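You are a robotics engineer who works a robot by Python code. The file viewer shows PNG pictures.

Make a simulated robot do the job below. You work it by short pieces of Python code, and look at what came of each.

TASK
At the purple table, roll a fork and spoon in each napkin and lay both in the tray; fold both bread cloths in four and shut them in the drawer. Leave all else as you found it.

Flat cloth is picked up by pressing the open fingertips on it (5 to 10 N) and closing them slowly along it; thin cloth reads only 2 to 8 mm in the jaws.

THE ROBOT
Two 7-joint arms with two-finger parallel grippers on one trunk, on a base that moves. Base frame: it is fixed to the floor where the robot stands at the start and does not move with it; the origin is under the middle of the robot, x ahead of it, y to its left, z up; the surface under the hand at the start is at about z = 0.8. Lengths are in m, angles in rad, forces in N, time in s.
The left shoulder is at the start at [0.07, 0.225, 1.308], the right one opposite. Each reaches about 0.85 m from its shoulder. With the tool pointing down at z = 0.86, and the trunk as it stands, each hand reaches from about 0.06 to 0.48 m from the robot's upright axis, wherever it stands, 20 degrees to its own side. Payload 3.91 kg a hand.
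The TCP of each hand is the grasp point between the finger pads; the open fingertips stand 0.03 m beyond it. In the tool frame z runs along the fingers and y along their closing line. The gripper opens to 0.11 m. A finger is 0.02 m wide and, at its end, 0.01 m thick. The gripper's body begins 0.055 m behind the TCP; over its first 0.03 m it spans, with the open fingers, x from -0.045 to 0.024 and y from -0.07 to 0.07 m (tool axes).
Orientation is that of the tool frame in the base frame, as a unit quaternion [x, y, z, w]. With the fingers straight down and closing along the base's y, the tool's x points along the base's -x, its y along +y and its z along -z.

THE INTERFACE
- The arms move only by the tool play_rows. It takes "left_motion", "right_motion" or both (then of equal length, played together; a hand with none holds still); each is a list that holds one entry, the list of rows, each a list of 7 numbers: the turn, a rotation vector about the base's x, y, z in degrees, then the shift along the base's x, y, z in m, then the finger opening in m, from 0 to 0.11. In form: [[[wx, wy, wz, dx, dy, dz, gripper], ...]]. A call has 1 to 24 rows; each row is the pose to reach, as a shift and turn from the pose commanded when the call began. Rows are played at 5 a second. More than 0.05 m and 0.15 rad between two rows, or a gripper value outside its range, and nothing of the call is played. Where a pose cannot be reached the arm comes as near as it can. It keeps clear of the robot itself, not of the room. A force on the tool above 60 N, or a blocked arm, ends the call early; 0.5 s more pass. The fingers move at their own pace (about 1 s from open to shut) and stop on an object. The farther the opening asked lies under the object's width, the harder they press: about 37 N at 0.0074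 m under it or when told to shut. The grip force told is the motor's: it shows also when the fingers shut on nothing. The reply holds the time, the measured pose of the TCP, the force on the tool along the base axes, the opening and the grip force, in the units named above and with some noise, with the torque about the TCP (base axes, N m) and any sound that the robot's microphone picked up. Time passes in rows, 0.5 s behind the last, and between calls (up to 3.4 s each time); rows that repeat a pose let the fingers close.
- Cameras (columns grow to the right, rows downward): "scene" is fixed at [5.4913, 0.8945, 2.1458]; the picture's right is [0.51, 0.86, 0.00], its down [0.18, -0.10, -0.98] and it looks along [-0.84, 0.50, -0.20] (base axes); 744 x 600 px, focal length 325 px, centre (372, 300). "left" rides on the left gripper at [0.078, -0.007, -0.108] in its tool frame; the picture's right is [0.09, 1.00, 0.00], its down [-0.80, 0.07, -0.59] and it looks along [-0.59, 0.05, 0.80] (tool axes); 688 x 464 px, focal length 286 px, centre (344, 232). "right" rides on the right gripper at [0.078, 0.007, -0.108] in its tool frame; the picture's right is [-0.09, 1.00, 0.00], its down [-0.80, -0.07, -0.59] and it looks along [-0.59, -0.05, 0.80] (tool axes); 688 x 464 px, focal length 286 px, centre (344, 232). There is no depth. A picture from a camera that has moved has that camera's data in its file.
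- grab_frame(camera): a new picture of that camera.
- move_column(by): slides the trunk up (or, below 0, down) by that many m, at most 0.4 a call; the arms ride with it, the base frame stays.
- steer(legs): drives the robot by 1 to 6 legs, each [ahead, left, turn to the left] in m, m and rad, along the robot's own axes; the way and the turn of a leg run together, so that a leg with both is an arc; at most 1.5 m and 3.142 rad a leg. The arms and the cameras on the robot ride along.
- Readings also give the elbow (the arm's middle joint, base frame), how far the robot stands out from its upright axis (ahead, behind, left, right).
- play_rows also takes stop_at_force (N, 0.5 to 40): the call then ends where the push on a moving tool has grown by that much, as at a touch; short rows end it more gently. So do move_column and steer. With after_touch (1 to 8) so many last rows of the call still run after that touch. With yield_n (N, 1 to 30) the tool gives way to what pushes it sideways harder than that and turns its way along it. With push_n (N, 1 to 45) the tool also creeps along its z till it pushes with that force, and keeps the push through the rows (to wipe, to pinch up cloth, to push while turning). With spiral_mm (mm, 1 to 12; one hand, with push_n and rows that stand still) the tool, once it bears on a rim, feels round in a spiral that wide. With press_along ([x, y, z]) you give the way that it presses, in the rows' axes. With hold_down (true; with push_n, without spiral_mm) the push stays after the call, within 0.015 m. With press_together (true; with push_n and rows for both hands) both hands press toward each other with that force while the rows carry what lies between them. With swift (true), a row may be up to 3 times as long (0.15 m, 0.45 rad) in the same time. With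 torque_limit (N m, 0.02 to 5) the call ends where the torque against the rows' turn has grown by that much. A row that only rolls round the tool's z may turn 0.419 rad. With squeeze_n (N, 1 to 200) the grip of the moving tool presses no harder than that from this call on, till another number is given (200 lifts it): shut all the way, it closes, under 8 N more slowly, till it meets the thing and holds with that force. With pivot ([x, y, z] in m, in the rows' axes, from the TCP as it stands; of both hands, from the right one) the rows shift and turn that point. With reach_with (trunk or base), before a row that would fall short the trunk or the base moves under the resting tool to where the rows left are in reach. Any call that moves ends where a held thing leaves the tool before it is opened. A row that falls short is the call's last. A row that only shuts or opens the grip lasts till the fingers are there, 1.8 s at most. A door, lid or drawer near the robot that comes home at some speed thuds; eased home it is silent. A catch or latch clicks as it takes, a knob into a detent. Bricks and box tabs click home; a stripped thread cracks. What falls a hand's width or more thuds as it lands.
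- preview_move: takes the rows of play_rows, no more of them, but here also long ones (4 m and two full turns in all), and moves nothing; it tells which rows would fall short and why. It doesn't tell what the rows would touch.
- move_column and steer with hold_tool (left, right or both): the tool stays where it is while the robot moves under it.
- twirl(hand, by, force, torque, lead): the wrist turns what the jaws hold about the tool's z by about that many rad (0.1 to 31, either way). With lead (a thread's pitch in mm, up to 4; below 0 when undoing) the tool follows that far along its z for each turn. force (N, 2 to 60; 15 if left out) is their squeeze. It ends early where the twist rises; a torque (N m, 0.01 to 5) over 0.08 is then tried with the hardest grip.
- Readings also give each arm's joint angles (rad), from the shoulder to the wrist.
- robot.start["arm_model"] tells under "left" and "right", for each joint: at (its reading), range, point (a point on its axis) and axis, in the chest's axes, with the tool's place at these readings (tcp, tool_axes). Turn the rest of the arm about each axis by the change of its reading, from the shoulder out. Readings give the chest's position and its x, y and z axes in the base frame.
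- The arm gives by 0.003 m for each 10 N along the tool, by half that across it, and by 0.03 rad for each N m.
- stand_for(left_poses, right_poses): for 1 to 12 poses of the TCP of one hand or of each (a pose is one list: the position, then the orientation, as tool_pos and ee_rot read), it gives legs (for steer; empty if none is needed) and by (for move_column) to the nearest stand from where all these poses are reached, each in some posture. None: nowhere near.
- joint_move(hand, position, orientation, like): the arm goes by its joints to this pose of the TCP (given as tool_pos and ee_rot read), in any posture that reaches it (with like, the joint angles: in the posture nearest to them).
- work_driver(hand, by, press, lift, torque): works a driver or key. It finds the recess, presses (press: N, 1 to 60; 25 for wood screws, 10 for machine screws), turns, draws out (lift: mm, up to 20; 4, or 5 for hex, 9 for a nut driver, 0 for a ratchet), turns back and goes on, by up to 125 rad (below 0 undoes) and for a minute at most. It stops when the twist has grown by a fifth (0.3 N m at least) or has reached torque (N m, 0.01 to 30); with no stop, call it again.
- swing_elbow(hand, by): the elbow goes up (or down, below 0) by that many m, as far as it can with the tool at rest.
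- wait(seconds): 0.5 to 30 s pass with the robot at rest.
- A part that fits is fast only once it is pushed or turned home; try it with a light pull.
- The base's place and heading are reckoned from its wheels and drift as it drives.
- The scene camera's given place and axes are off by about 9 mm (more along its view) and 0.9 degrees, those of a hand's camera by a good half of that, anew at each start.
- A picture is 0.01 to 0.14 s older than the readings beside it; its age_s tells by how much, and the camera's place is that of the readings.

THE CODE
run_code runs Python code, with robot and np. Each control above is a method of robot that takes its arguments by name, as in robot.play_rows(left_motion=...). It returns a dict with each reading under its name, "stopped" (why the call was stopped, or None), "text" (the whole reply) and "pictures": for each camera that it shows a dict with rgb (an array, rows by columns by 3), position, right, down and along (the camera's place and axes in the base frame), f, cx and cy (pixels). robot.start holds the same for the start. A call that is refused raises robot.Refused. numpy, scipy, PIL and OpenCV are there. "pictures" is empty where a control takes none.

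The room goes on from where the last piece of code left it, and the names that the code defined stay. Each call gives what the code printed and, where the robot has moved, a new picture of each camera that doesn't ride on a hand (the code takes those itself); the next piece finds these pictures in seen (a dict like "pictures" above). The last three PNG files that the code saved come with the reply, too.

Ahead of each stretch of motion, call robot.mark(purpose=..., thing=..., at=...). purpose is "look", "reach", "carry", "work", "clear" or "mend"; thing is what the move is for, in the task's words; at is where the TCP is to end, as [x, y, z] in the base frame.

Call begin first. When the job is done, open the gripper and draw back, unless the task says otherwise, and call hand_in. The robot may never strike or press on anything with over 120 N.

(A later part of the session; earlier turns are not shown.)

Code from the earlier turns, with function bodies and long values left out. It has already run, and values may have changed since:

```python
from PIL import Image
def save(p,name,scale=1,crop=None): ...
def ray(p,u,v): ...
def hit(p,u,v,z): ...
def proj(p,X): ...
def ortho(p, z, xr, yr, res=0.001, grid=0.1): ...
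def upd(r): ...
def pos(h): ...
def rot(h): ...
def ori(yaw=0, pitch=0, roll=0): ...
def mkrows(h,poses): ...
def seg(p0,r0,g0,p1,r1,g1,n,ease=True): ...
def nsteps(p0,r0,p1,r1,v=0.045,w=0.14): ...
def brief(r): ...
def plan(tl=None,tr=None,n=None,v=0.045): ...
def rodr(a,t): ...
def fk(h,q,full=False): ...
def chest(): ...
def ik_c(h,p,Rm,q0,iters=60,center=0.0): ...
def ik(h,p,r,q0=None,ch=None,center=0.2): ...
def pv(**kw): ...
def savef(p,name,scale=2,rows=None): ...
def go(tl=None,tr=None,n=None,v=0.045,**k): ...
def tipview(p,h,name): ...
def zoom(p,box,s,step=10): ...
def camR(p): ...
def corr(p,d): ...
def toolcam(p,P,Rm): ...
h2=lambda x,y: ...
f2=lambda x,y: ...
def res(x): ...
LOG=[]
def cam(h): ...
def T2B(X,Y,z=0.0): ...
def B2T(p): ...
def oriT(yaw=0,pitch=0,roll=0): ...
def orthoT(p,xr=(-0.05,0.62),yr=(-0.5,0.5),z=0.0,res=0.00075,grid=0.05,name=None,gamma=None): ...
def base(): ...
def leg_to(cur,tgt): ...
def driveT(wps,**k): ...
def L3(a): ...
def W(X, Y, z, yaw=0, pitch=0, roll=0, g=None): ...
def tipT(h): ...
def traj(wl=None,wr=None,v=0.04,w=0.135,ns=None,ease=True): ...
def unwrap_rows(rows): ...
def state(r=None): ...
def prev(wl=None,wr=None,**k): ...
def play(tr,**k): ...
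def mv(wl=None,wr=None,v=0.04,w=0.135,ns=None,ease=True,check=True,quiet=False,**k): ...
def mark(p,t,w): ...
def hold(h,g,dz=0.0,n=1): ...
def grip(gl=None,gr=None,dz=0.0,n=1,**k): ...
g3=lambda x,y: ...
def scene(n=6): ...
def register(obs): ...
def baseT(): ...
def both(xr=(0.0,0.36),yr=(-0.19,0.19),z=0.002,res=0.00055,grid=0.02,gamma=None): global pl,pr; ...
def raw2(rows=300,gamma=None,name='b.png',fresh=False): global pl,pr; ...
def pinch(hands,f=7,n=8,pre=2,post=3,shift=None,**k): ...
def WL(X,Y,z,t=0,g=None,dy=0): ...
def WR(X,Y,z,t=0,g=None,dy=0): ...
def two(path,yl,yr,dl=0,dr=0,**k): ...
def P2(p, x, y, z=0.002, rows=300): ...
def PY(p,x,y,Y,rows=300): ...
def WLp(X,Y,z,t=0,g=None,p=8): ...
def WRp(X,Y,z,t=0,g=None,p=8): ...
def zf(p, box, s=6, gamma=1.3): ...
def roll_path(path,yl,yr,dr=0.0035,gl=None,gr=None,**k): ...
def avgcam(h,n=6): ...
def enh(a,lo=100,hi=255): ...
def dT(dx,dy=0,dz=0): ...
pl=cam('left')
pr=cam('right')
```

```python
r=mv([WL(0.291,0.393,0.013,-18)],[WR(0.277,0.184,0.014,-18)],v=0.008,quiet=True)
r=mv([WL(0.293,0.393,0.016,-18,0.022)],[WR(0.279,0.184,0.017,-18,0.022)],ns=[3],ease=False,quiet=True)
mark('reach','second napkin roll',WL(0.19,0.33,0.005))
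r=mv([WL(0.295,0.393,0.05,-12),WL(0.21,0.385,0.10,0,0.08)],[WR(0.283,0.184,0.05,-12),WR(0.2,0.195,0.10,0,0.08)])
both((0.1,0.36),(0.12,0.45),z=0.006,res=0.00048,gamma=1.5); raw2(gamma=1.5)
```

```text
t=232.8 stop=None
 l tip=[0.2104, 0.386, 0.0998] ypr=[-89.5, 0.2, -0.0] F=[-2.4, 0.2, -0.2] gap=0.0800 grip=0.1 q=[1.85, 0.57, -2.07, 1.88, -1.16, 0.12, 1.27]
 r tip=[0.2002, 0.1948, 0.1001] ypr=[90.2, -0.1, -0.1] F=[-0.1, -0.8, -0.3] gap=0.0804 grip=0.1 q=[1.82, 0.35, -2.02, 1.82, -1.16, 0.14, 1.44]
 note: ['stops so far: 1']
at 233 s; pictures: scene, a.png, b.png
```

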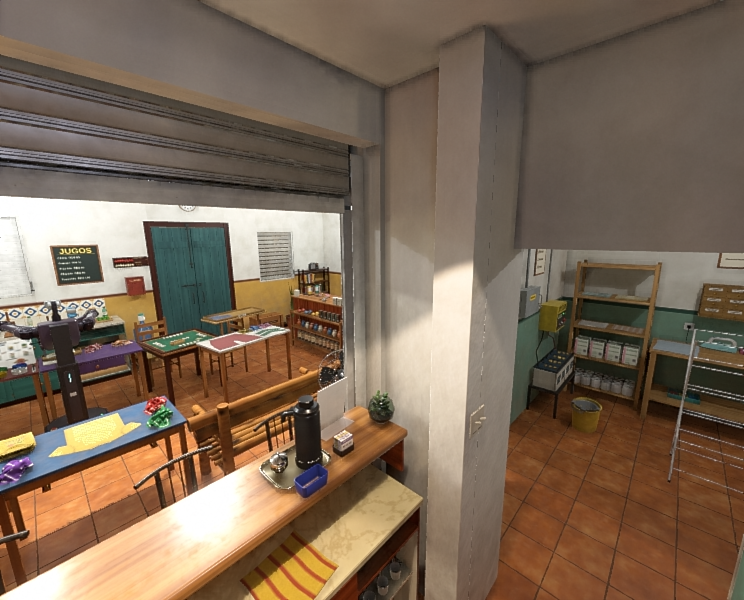

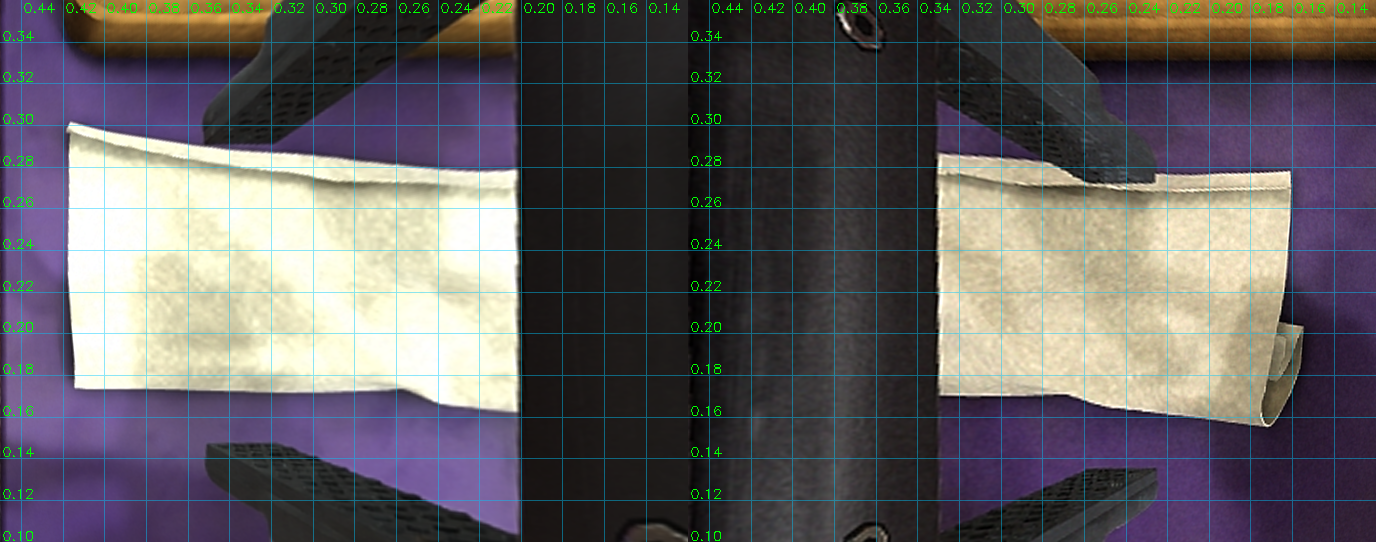

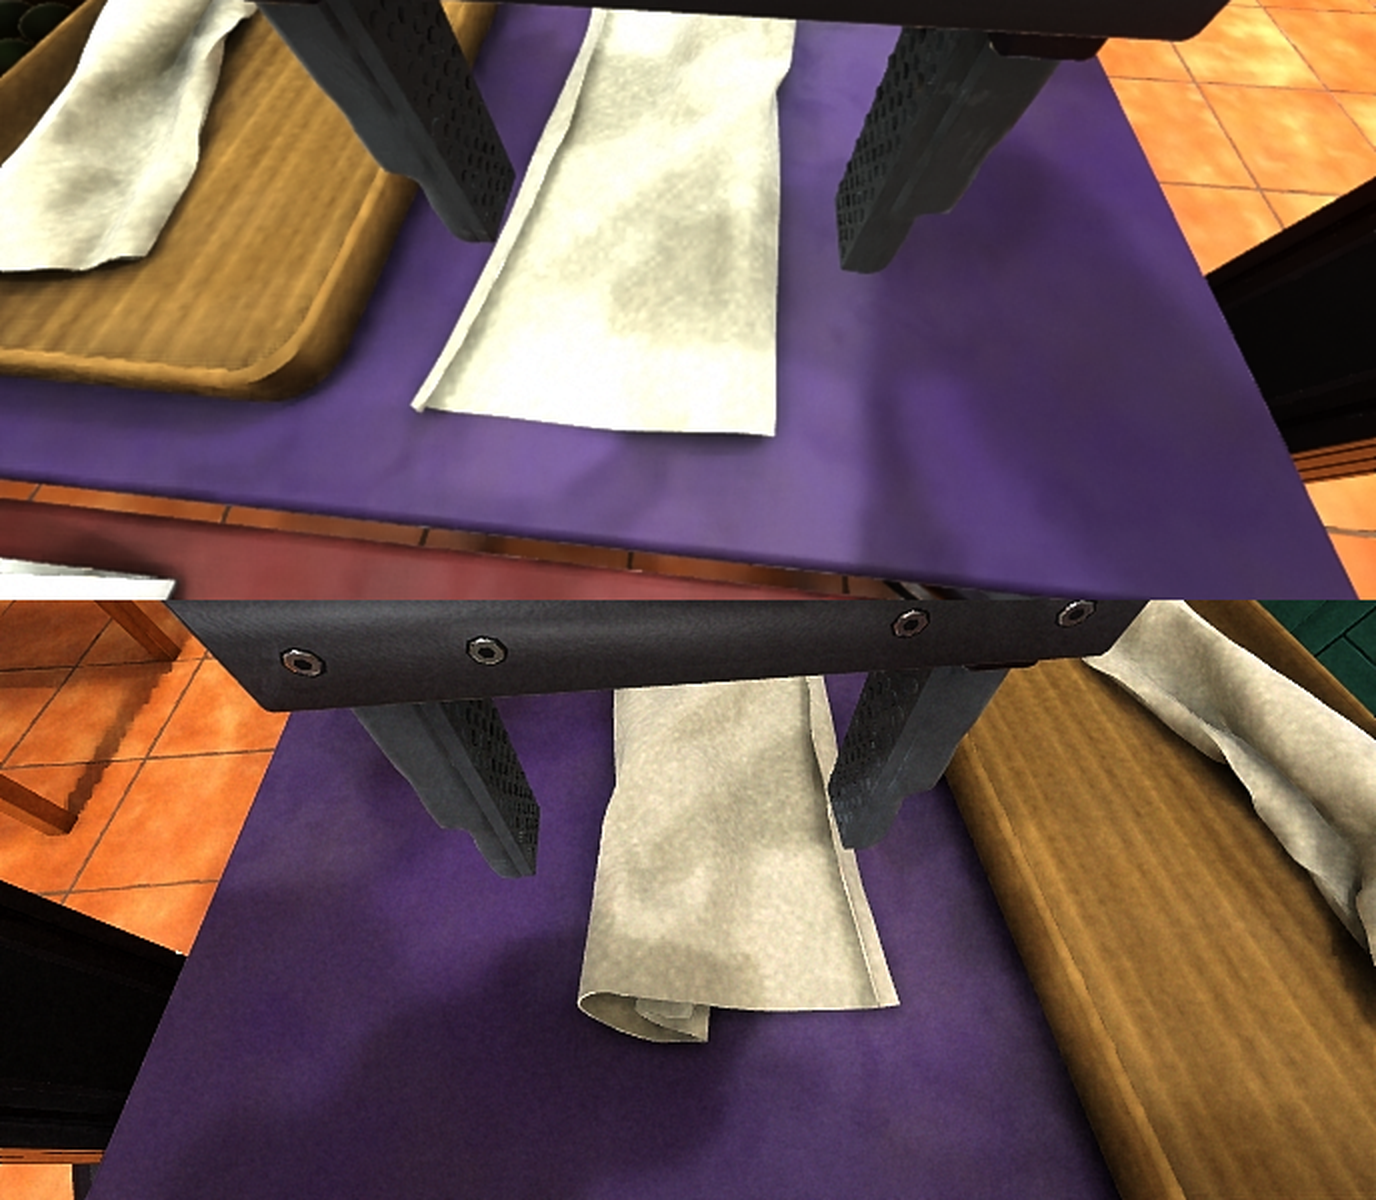

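```python
r=mv([WLp(0.2,0.45,0.085,0,0.08,18),WLp(0.2,0.47,0.075,0,0.08,25)],[WR(0.192,0.29,0.05,0,0.064),WR(0.192,0.29,0.0055,0,0.064)],ns=[4,4],quiet=True)
r=grip(None,0.0,n=8,squeeze_n=15)
raw2(fresh=True,gamma=1.5)
```

```text
t=241.2 stop=None
 l tip=[0.1997, 0.4684, 0.0755] ypr=[-90.4, 25.1, 0.2] F=[-1.9, 0.3, 2.4] gap=0.0800 grip=0.0 q=[1.79, 1.12, -2.17, 1.89, -0.86, 0.28, 0.76]
 r tip=[0.1914, 0.2902, 0.0055] ypr=[89.9, -0.0, -0.2] F=[-1.0, 0.1, 0.8] gap=0.0101 grip=17.3 q=[1.59, 0.01, -2.08, 1.49, -1.07, 0.06, 1.5]
 note: ['stops so far: 1']
at 241 s; pictures: scene, b.png
```

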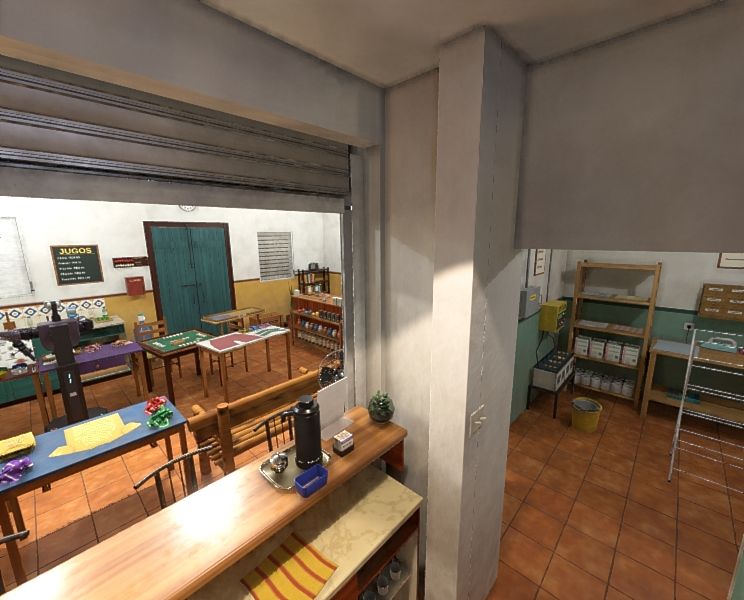

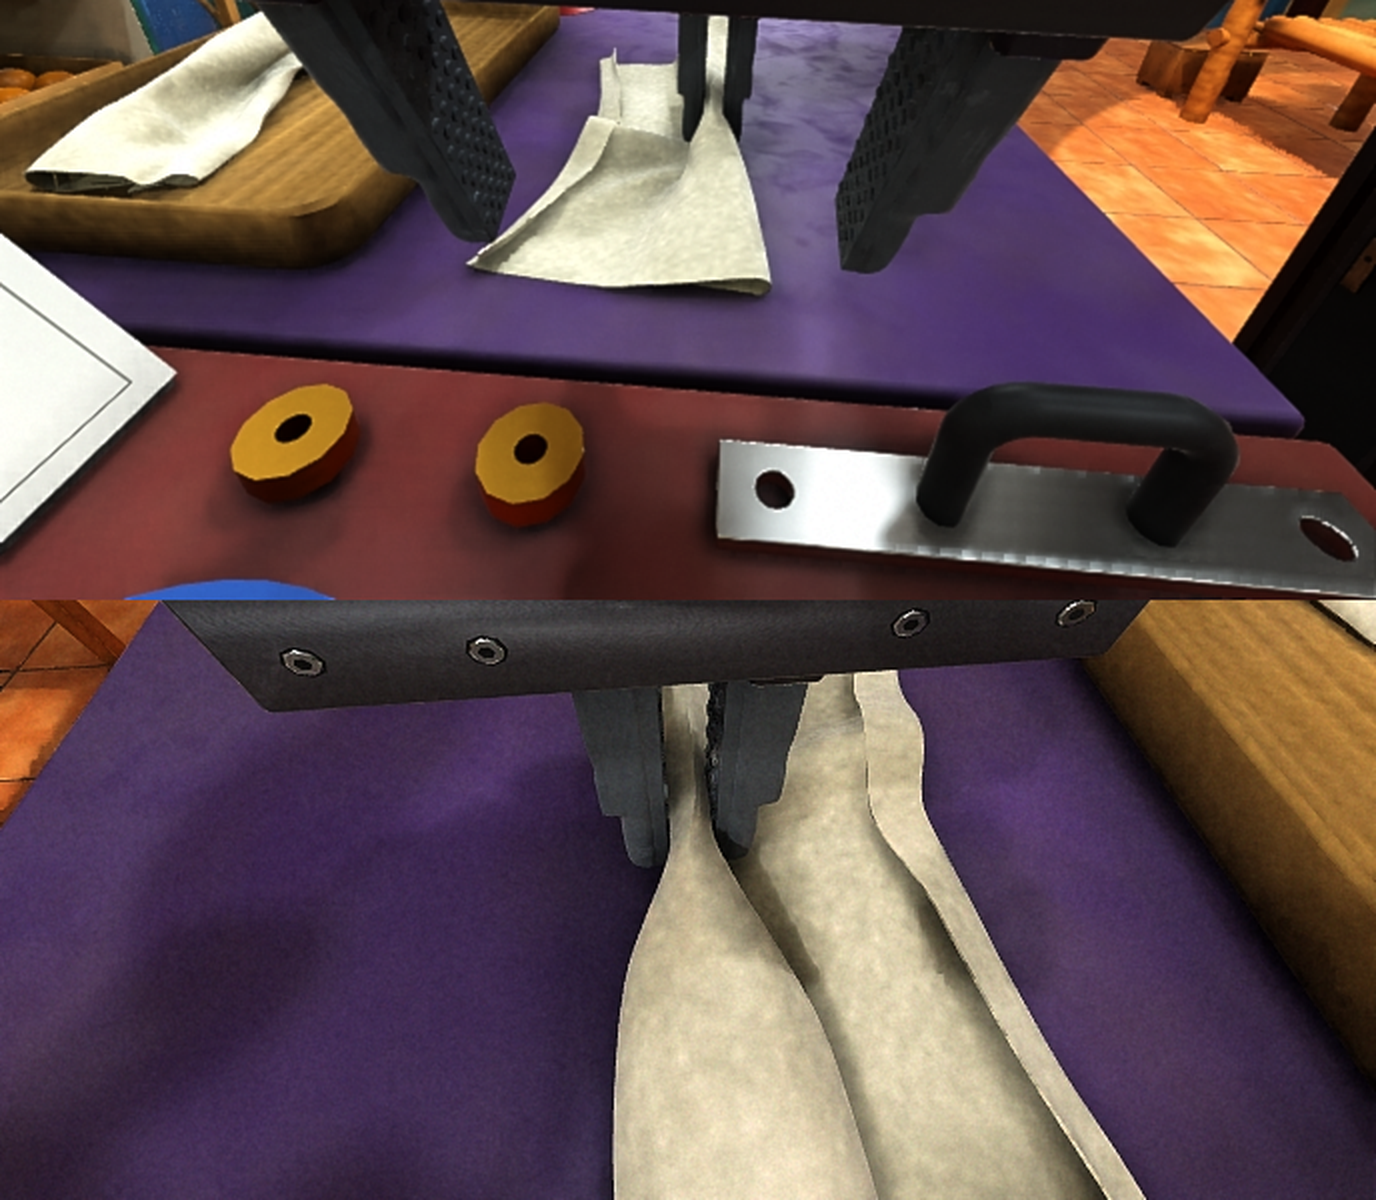

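```python
mark('carry','second napkin roll',WR(0.395,0.262,0.012))
print(prev(None,[WR(0.2,0.288,0.05),WR(0.23,0.28,0.12,3),WR(0.375,0.262,0.125,8),WR(0.375,0.262,0.08,8),WR(0.35,0.262,0.052,8),WR(0.395,0.262,0.012,8)]))
r=mv(None,[WR(0.2,0.288,0.05),WR(0.225,0.28,0.125,3)],v=0.018)
raw2(fresh=True,gamma=1.5)
```

```text
(12, 'every row is in reach')
t=243.3 stop=None
 l tip=[0.1998, 0.4684, 0.0754] ypr=[-90.4, 25.1, 0.2] F=[-1.9, 0.3, 2.4] gap=0.0800 grip=0.0 q=[1.79, 1.12, -2.17, 1.9, -0.86, 0.29, 0.76]
 r tip=[0.2251, 0.2804, 0.1249] ypr=[89.8, 0.1, -2.6] F=[-1.3, 0.1, -3.0] gap=0.0101 grip=16.8 q=[1.82, 0.1, -1.94, 1.59, -1.21, 0.2, 1.49]
 note: ['stops so far: 1']
at 244 s; pictures: scene, b.png
```

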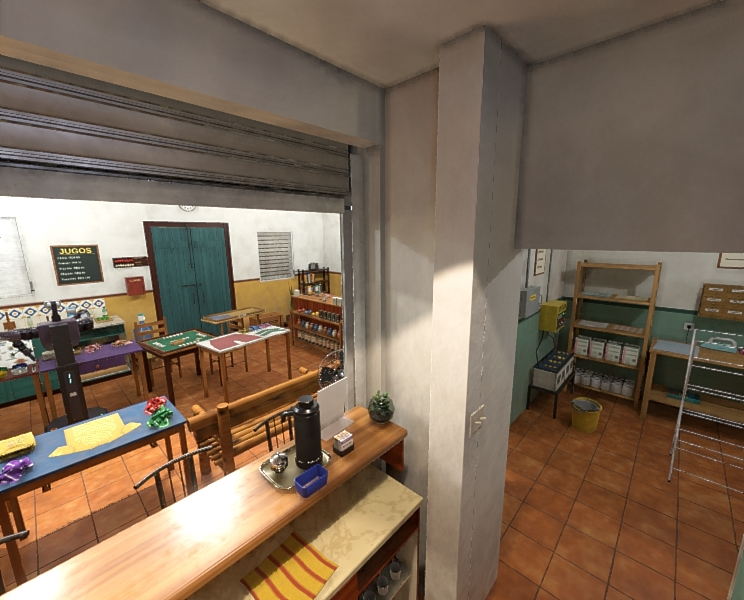

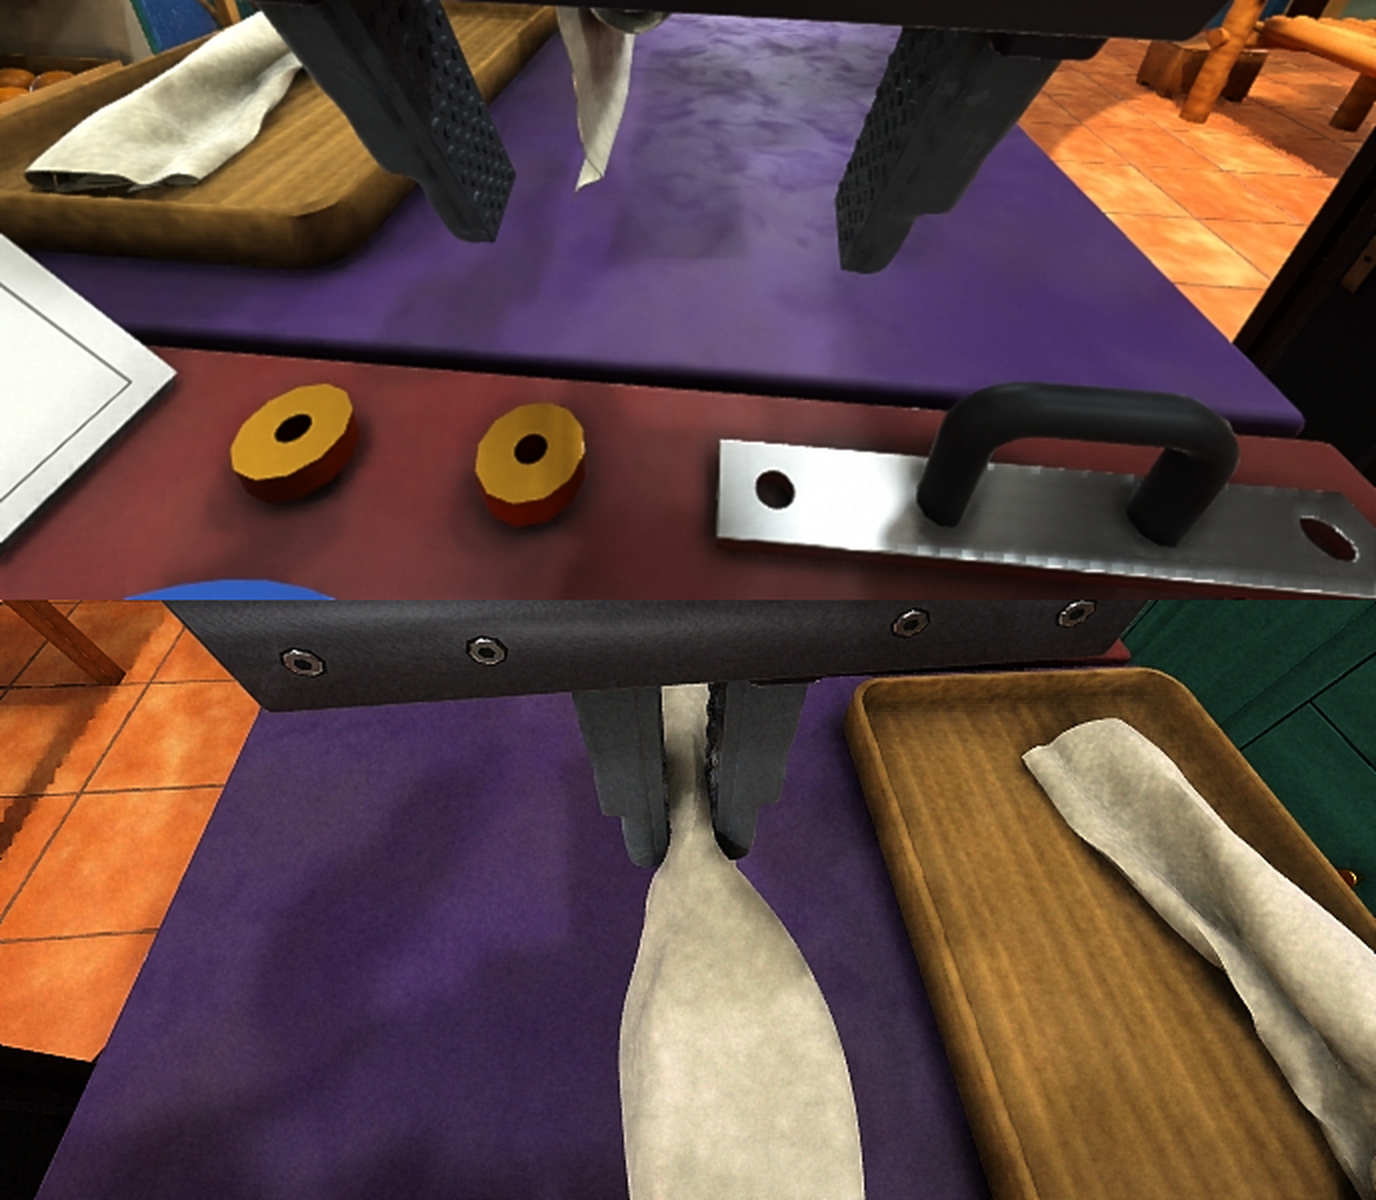

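```python
print(PY(pl,577,190,0.40),PY(pl,630,28,0.40))
r=mv([W(0.24,0.47,0.085,-62,30,0,0.11)],[WR(0.375,0.262,0.122,8)],v=0.025,quiet=True)
r=mv(None,[WR(0.375,0.262,0.085,8)],v=0.015)
raw2(fresh=True,gamma=1.3)
```

```text
[0.2423 0.4    0.036 ] [0.2206 0.4    0.1016]
t=247.4 stop=None
 l tip=[0.2396, 0.4702, 0.0849] ypr=[-61.8, 29.8, -0.0] F=[-1.4, 0.3, 0.5] gap=0.1079 grip=0.1 q=[1.71, 1.23, -2.08, 1.95, -0.72, 0.1, 1.18]
 r tip=[0.375, 0.2624, 0.0851] ypr=[90.2, -0.1, -8.2] F=[-1.2, 1.2, -1.7] gap=0.0101 grip=16.7 q=[1.7, -0.08, -2.13, 0.96, -1.09, 0.3, 1.12]
 note: ['stops so far: 1']
at 247 s; pictures: scene, b.png
```

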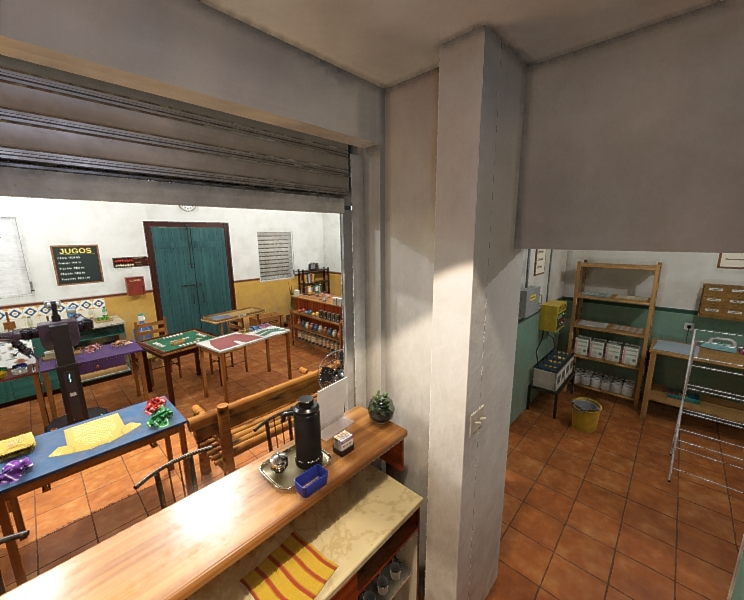

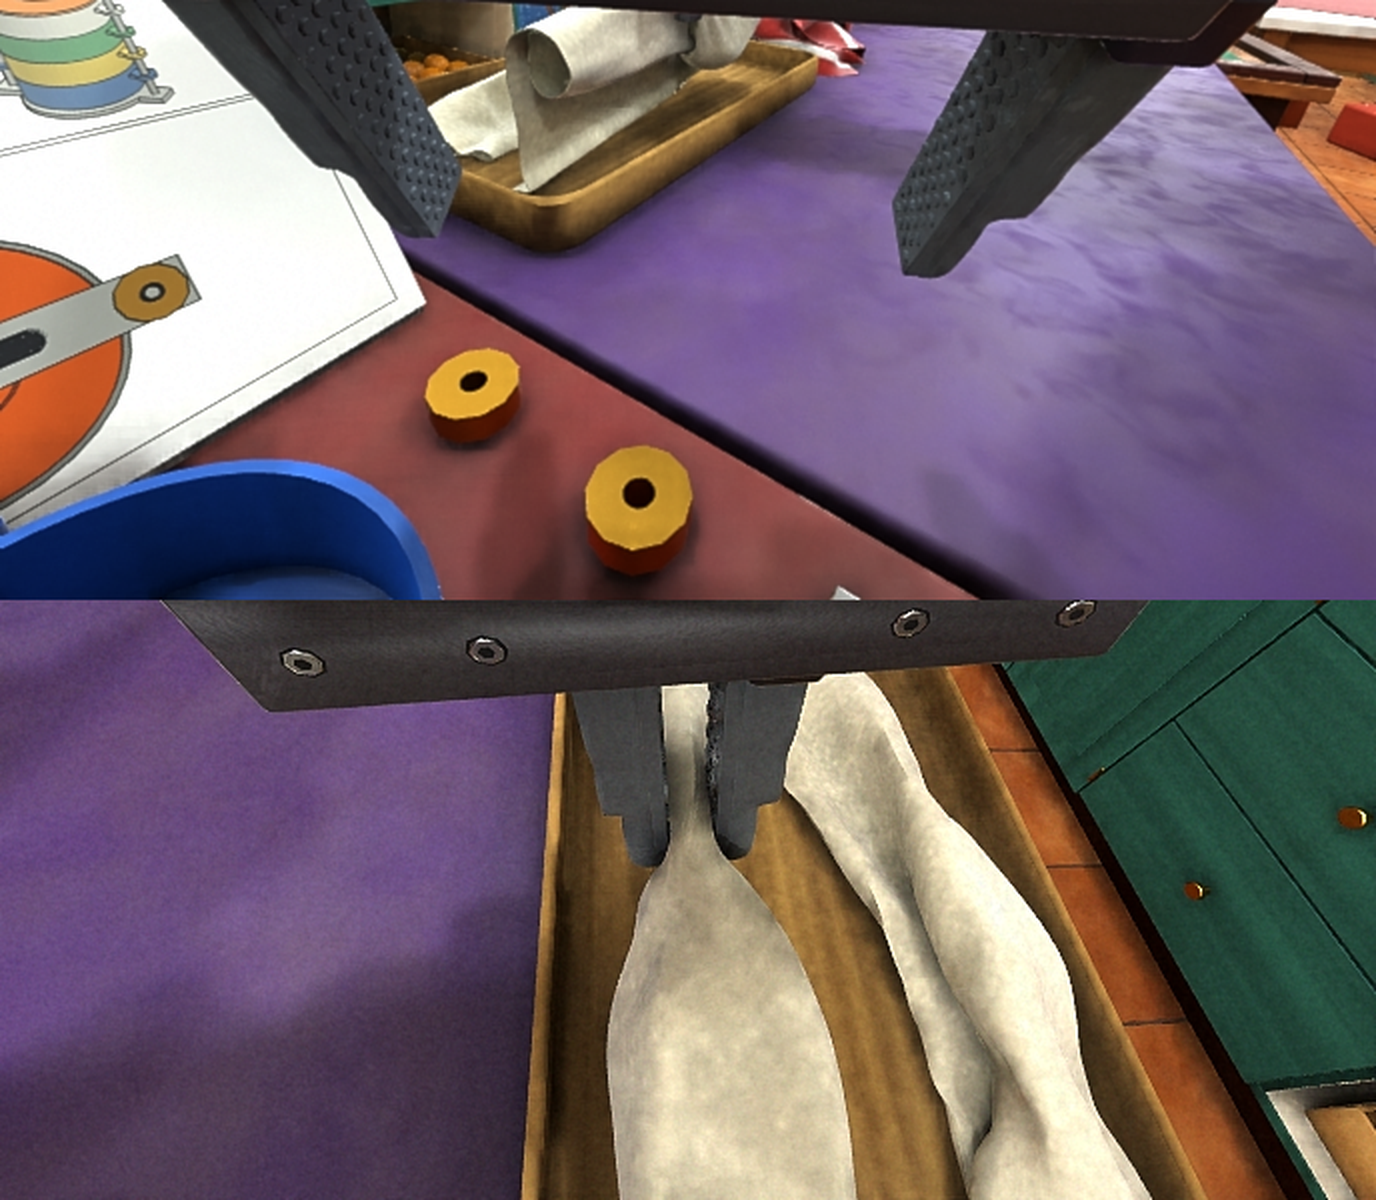

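```python
r=mv(None,[WR(0.364,0.262,0.058,8),WR(0.378,0.262,0.034,8),WR(0.398,0.262,0.02,10)],v=0.009,quiet=True)
r=mv(None,[WR(0.40,0.262,0.009,10)],v=0.003,ease=False,stop_at_force=5)
raw2(fresh=True,gamma=1.3)
```

```text
t=251.4 stop=stopped in row 3 (right hand): the force on the tool changed by as much as was asked; the commanded pose now lies on the row's line, as far along as the tool got
 l tip=[0.2394, 0.4702, 0.0851] ypr=[-61.8, 29.8, -0.0] F=[-2.1, -0.5, 0.3] gap=0.1079 grip=0.2 q=[1.71, 1.22, -2.08, 1.95, -0.72, 0.1, 1.18]
 r tip=[0.3983, 0.2629, 0.0201] ypr=[89.7, 0.2, -9.9] F=[-2.3, -0.4, 1.1] gap=0.0101 grip=16.9 q=[1.5, -0.18, -2.17, 0.65, -1.03, 0.26, 1.0]
 note: ['stops so far: 1', "stopped in row 3 (right hand): the force on the tool changed by as much as was asked; the commanded pose now lies on the row's line, as far along as the tool got"]
at 252 s; pictures: scene, b.png
```

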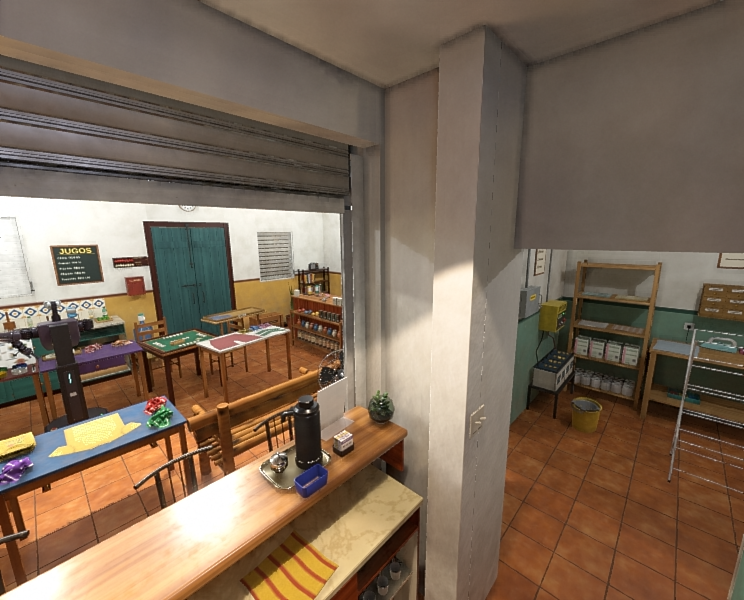

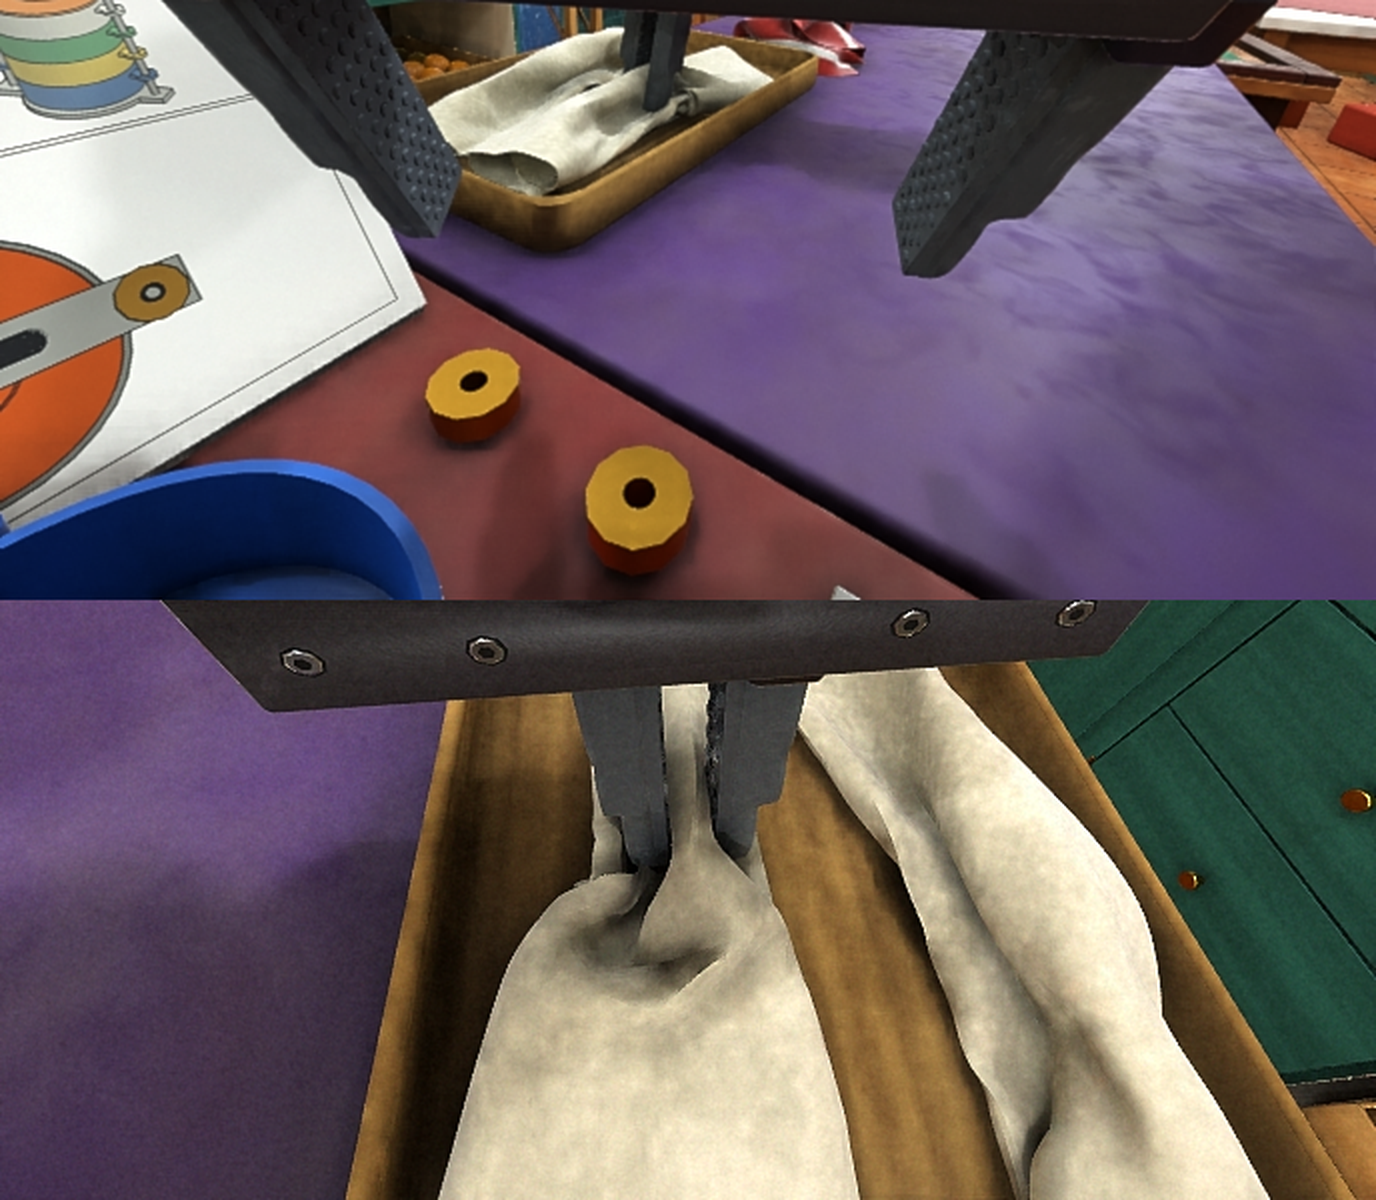

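```python
robot.mark(purpose='clear',thing='second napkin roll',at=L3(pos('right')+[0,0,0.12]))
r=mv(None,[WR(0.398,0.263,0.021,10,0.034)],ns=[4],ease=False,quiet=True,squeeze_n=25)
r=mv([W(0.25,0.44,0.12,-62,20,0,0.11)],[WR(0.39,0.26,0.07,10,0.04),WR(0.39,0.17,0.15,10,0.11)],ns=[3,None])
pl=avgcam('left',3); pr=avgcam('right',3)
Image.fromarray(np.hstack([orthoT(p,(0.3,0.58),(0.06,0.46),0.018,0.00058,0.02) for p in (pl,pr)])).save('a.png'); raw2(gamma=1.3)
```

```text
t=256.0 stop=None
 l tip=[0.2497, 0.4401, 0.1202] ypr=[-62.3, 20.2, 0.2] F=[-2.1, 0.3, 2.6] gap=0.1079 grip=0.0 q=[1.8, 1.02, -2.01, 1.94, -0.96, 0.09, 1.39]
 r tip=[0.3902, 0.1695, 0.1498] ypr=[90.1, 0.1, -10.2] F=[-1.1, -0.5, -1.1] gap=0.1100 grip=0.0 q=[1.82, 0.22, -2.04, 1.19, -1.17, 0.22, 1.0]
 note: ['stops so far: 1']
at 256 s; pictures: scene, a.png, b.png
```

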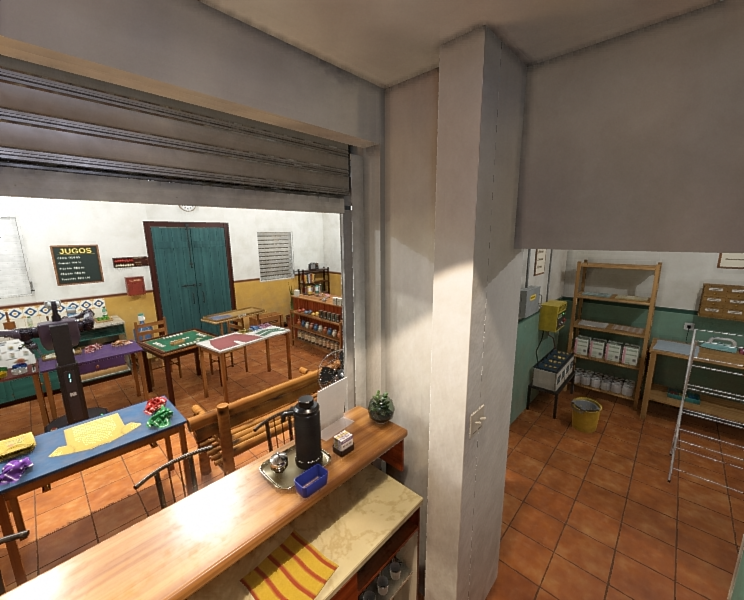

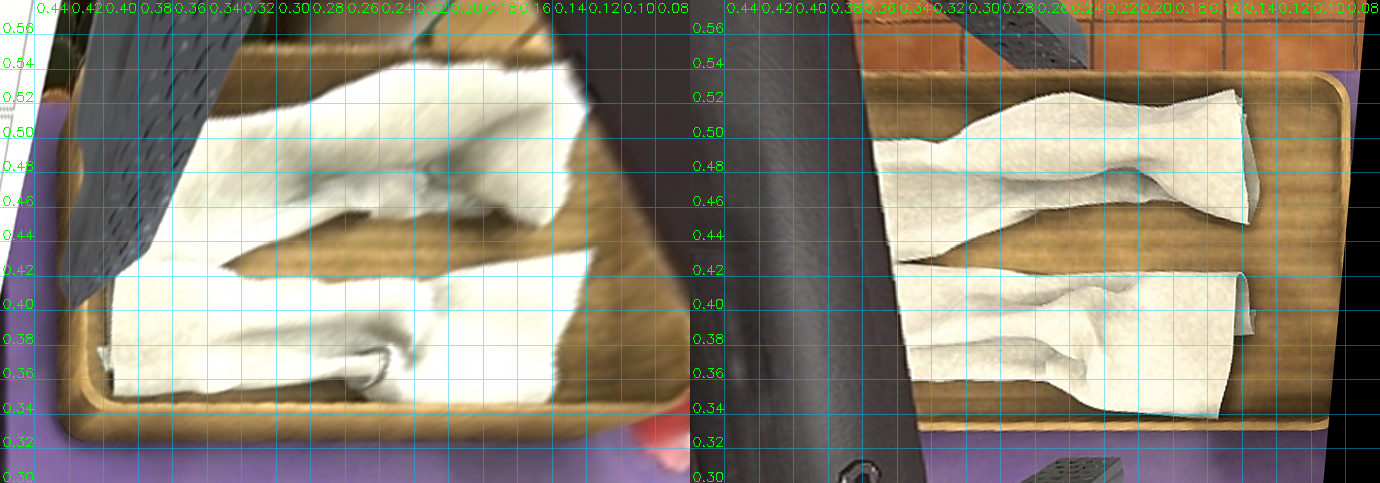

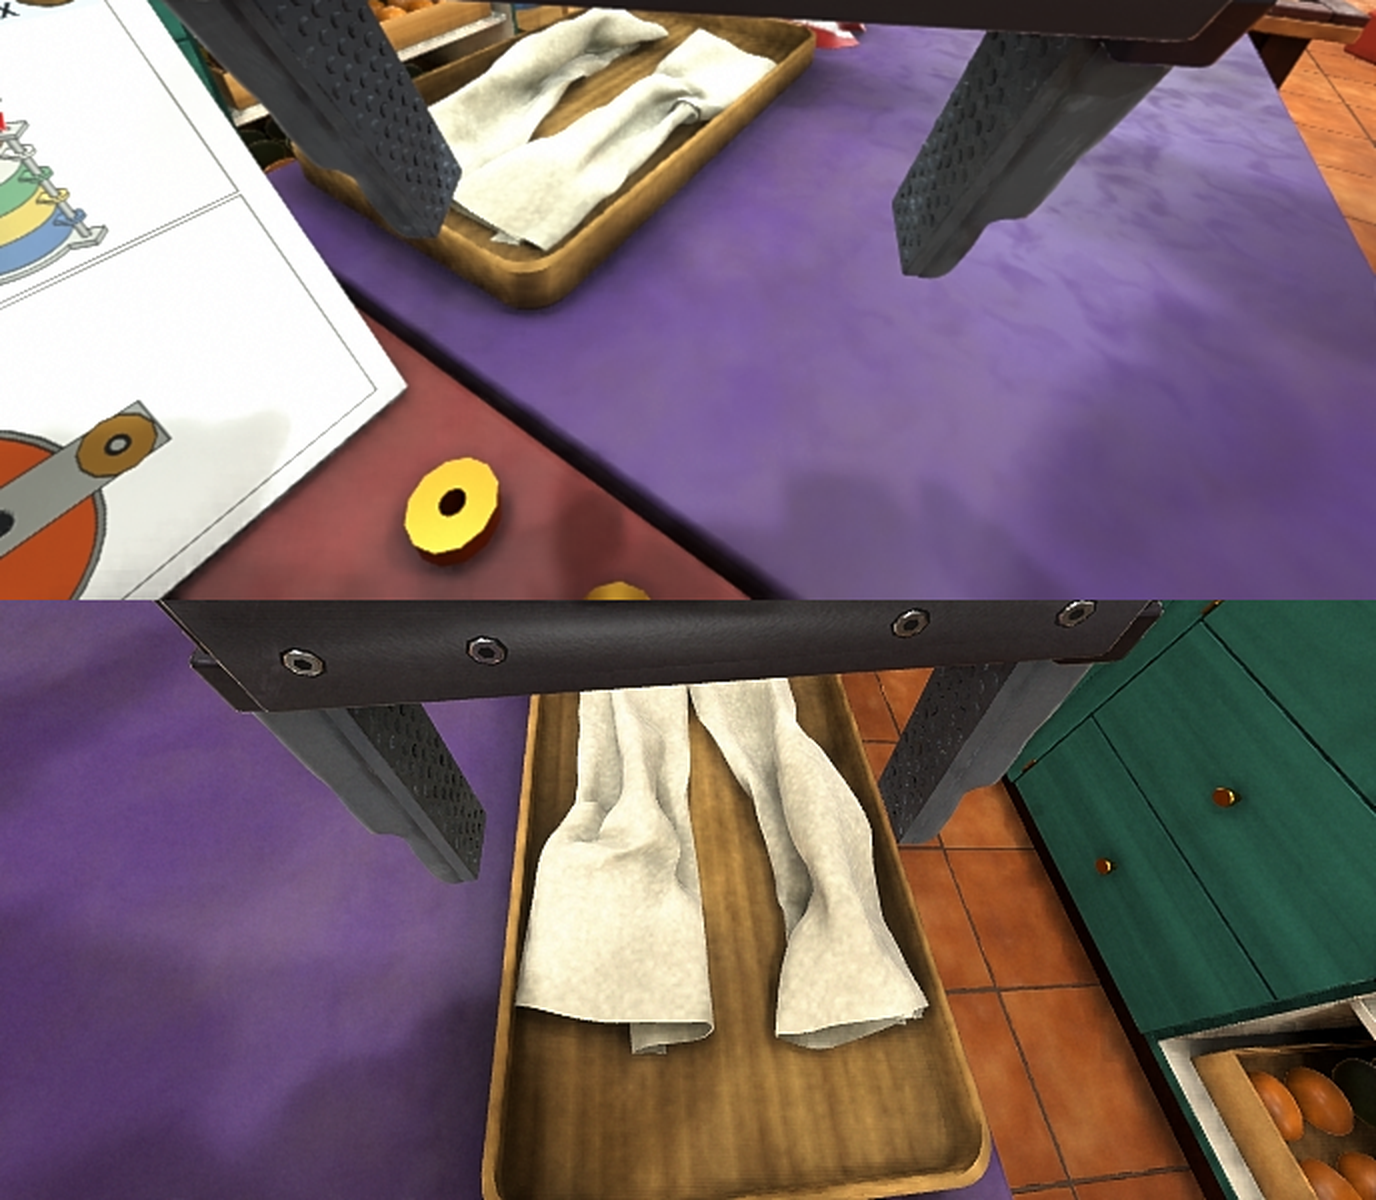

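```python
LL=[p for p in LOG if p['hand']=='left']
print(len(LL))
Image.fromarray(np.vstack([enh(zf(LL[-7],(0,100,240,220),11,1),20,220),enh(zf(LL[-4],(400,110,640,230),11,1),20,230)])).save('a.png')
Image.fromarray(enh(zf(pr,(500,380,960,480),6,1),60,255)).save('b.png')
```

```text
62
at 256 s; pictures: a.png, b.png
```

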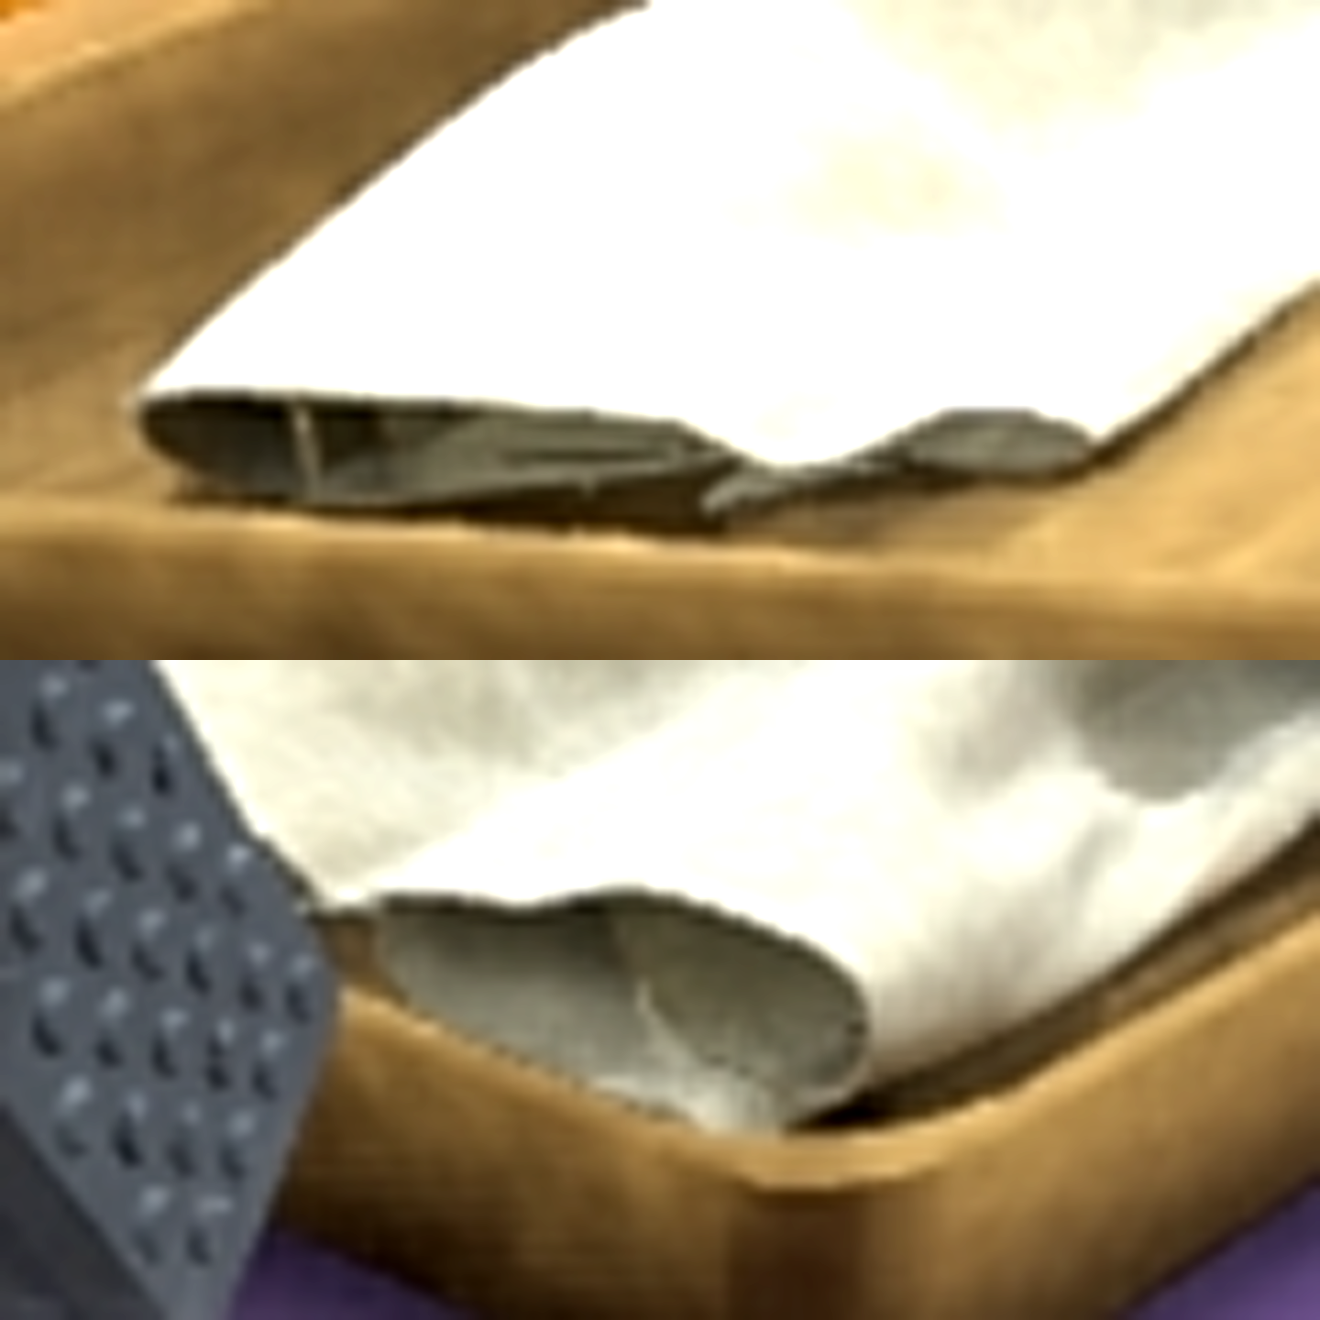

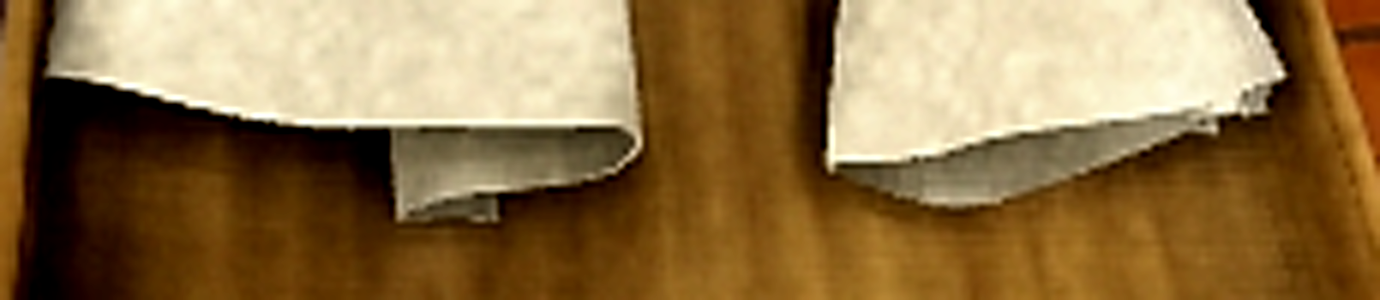

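```python
w=WR(0.384,0.275,0.012,5,0.052)
mark('mend','second napkin roll',w)
r=upd(robot.move_column(by=-0.04))
r=mv([W(0.22,0.47,0.09,-62,28,0,0.11)],[WR(0.384,0.275,0.075,5,0.052)],ns=[6],quiet=True)
r=mv(None,[WR(0.384,0.275,0.032,5,0.052)],quiet=True)
raw2(fresh=True,gamma=1.3,name='c.png')
r=mv(None,[WR(0.384,0.275,0.006,5,0.052)],v=0.004,ease=False,stop_at_force=5)
raw2(fresh=True,gamma=1.3)
```

```text
t=262.5 stop=stopped in row 7 (right hand): the force on the tool changed by as much as was asked; the commanded pose now lies on the row's line, as far along as the tool got
 l tip=[0.2205, 0.4704, 0.0893] ypr=[-61.7, 27.8, -0.2] F=[-2.3, 1.0, 1.9] gap=0.1079 grip=0.1 q=[1.82, 1.29, -2.03, 2.06, -0.88, 0.11, 1.25]
 r tip=[0.3844, 0.2757, 0.0082] ypr=[89.9, 0.2, -4.9] F=[-0.7, 0.1, 1.9] gap=0.0521 grip=0.1 q=[1.53, -0.25, -2.15, 0.56, -1.15, 0.38, 0.94]
 note: ['stops so far: 1', "stopped in row 7 (right hand): the force on the tool changed by as much as was asked; the commanded pose now lies on the row's line, as far along as the tool got"]
at 263 s; pictures: scene, c.png, b.png
```

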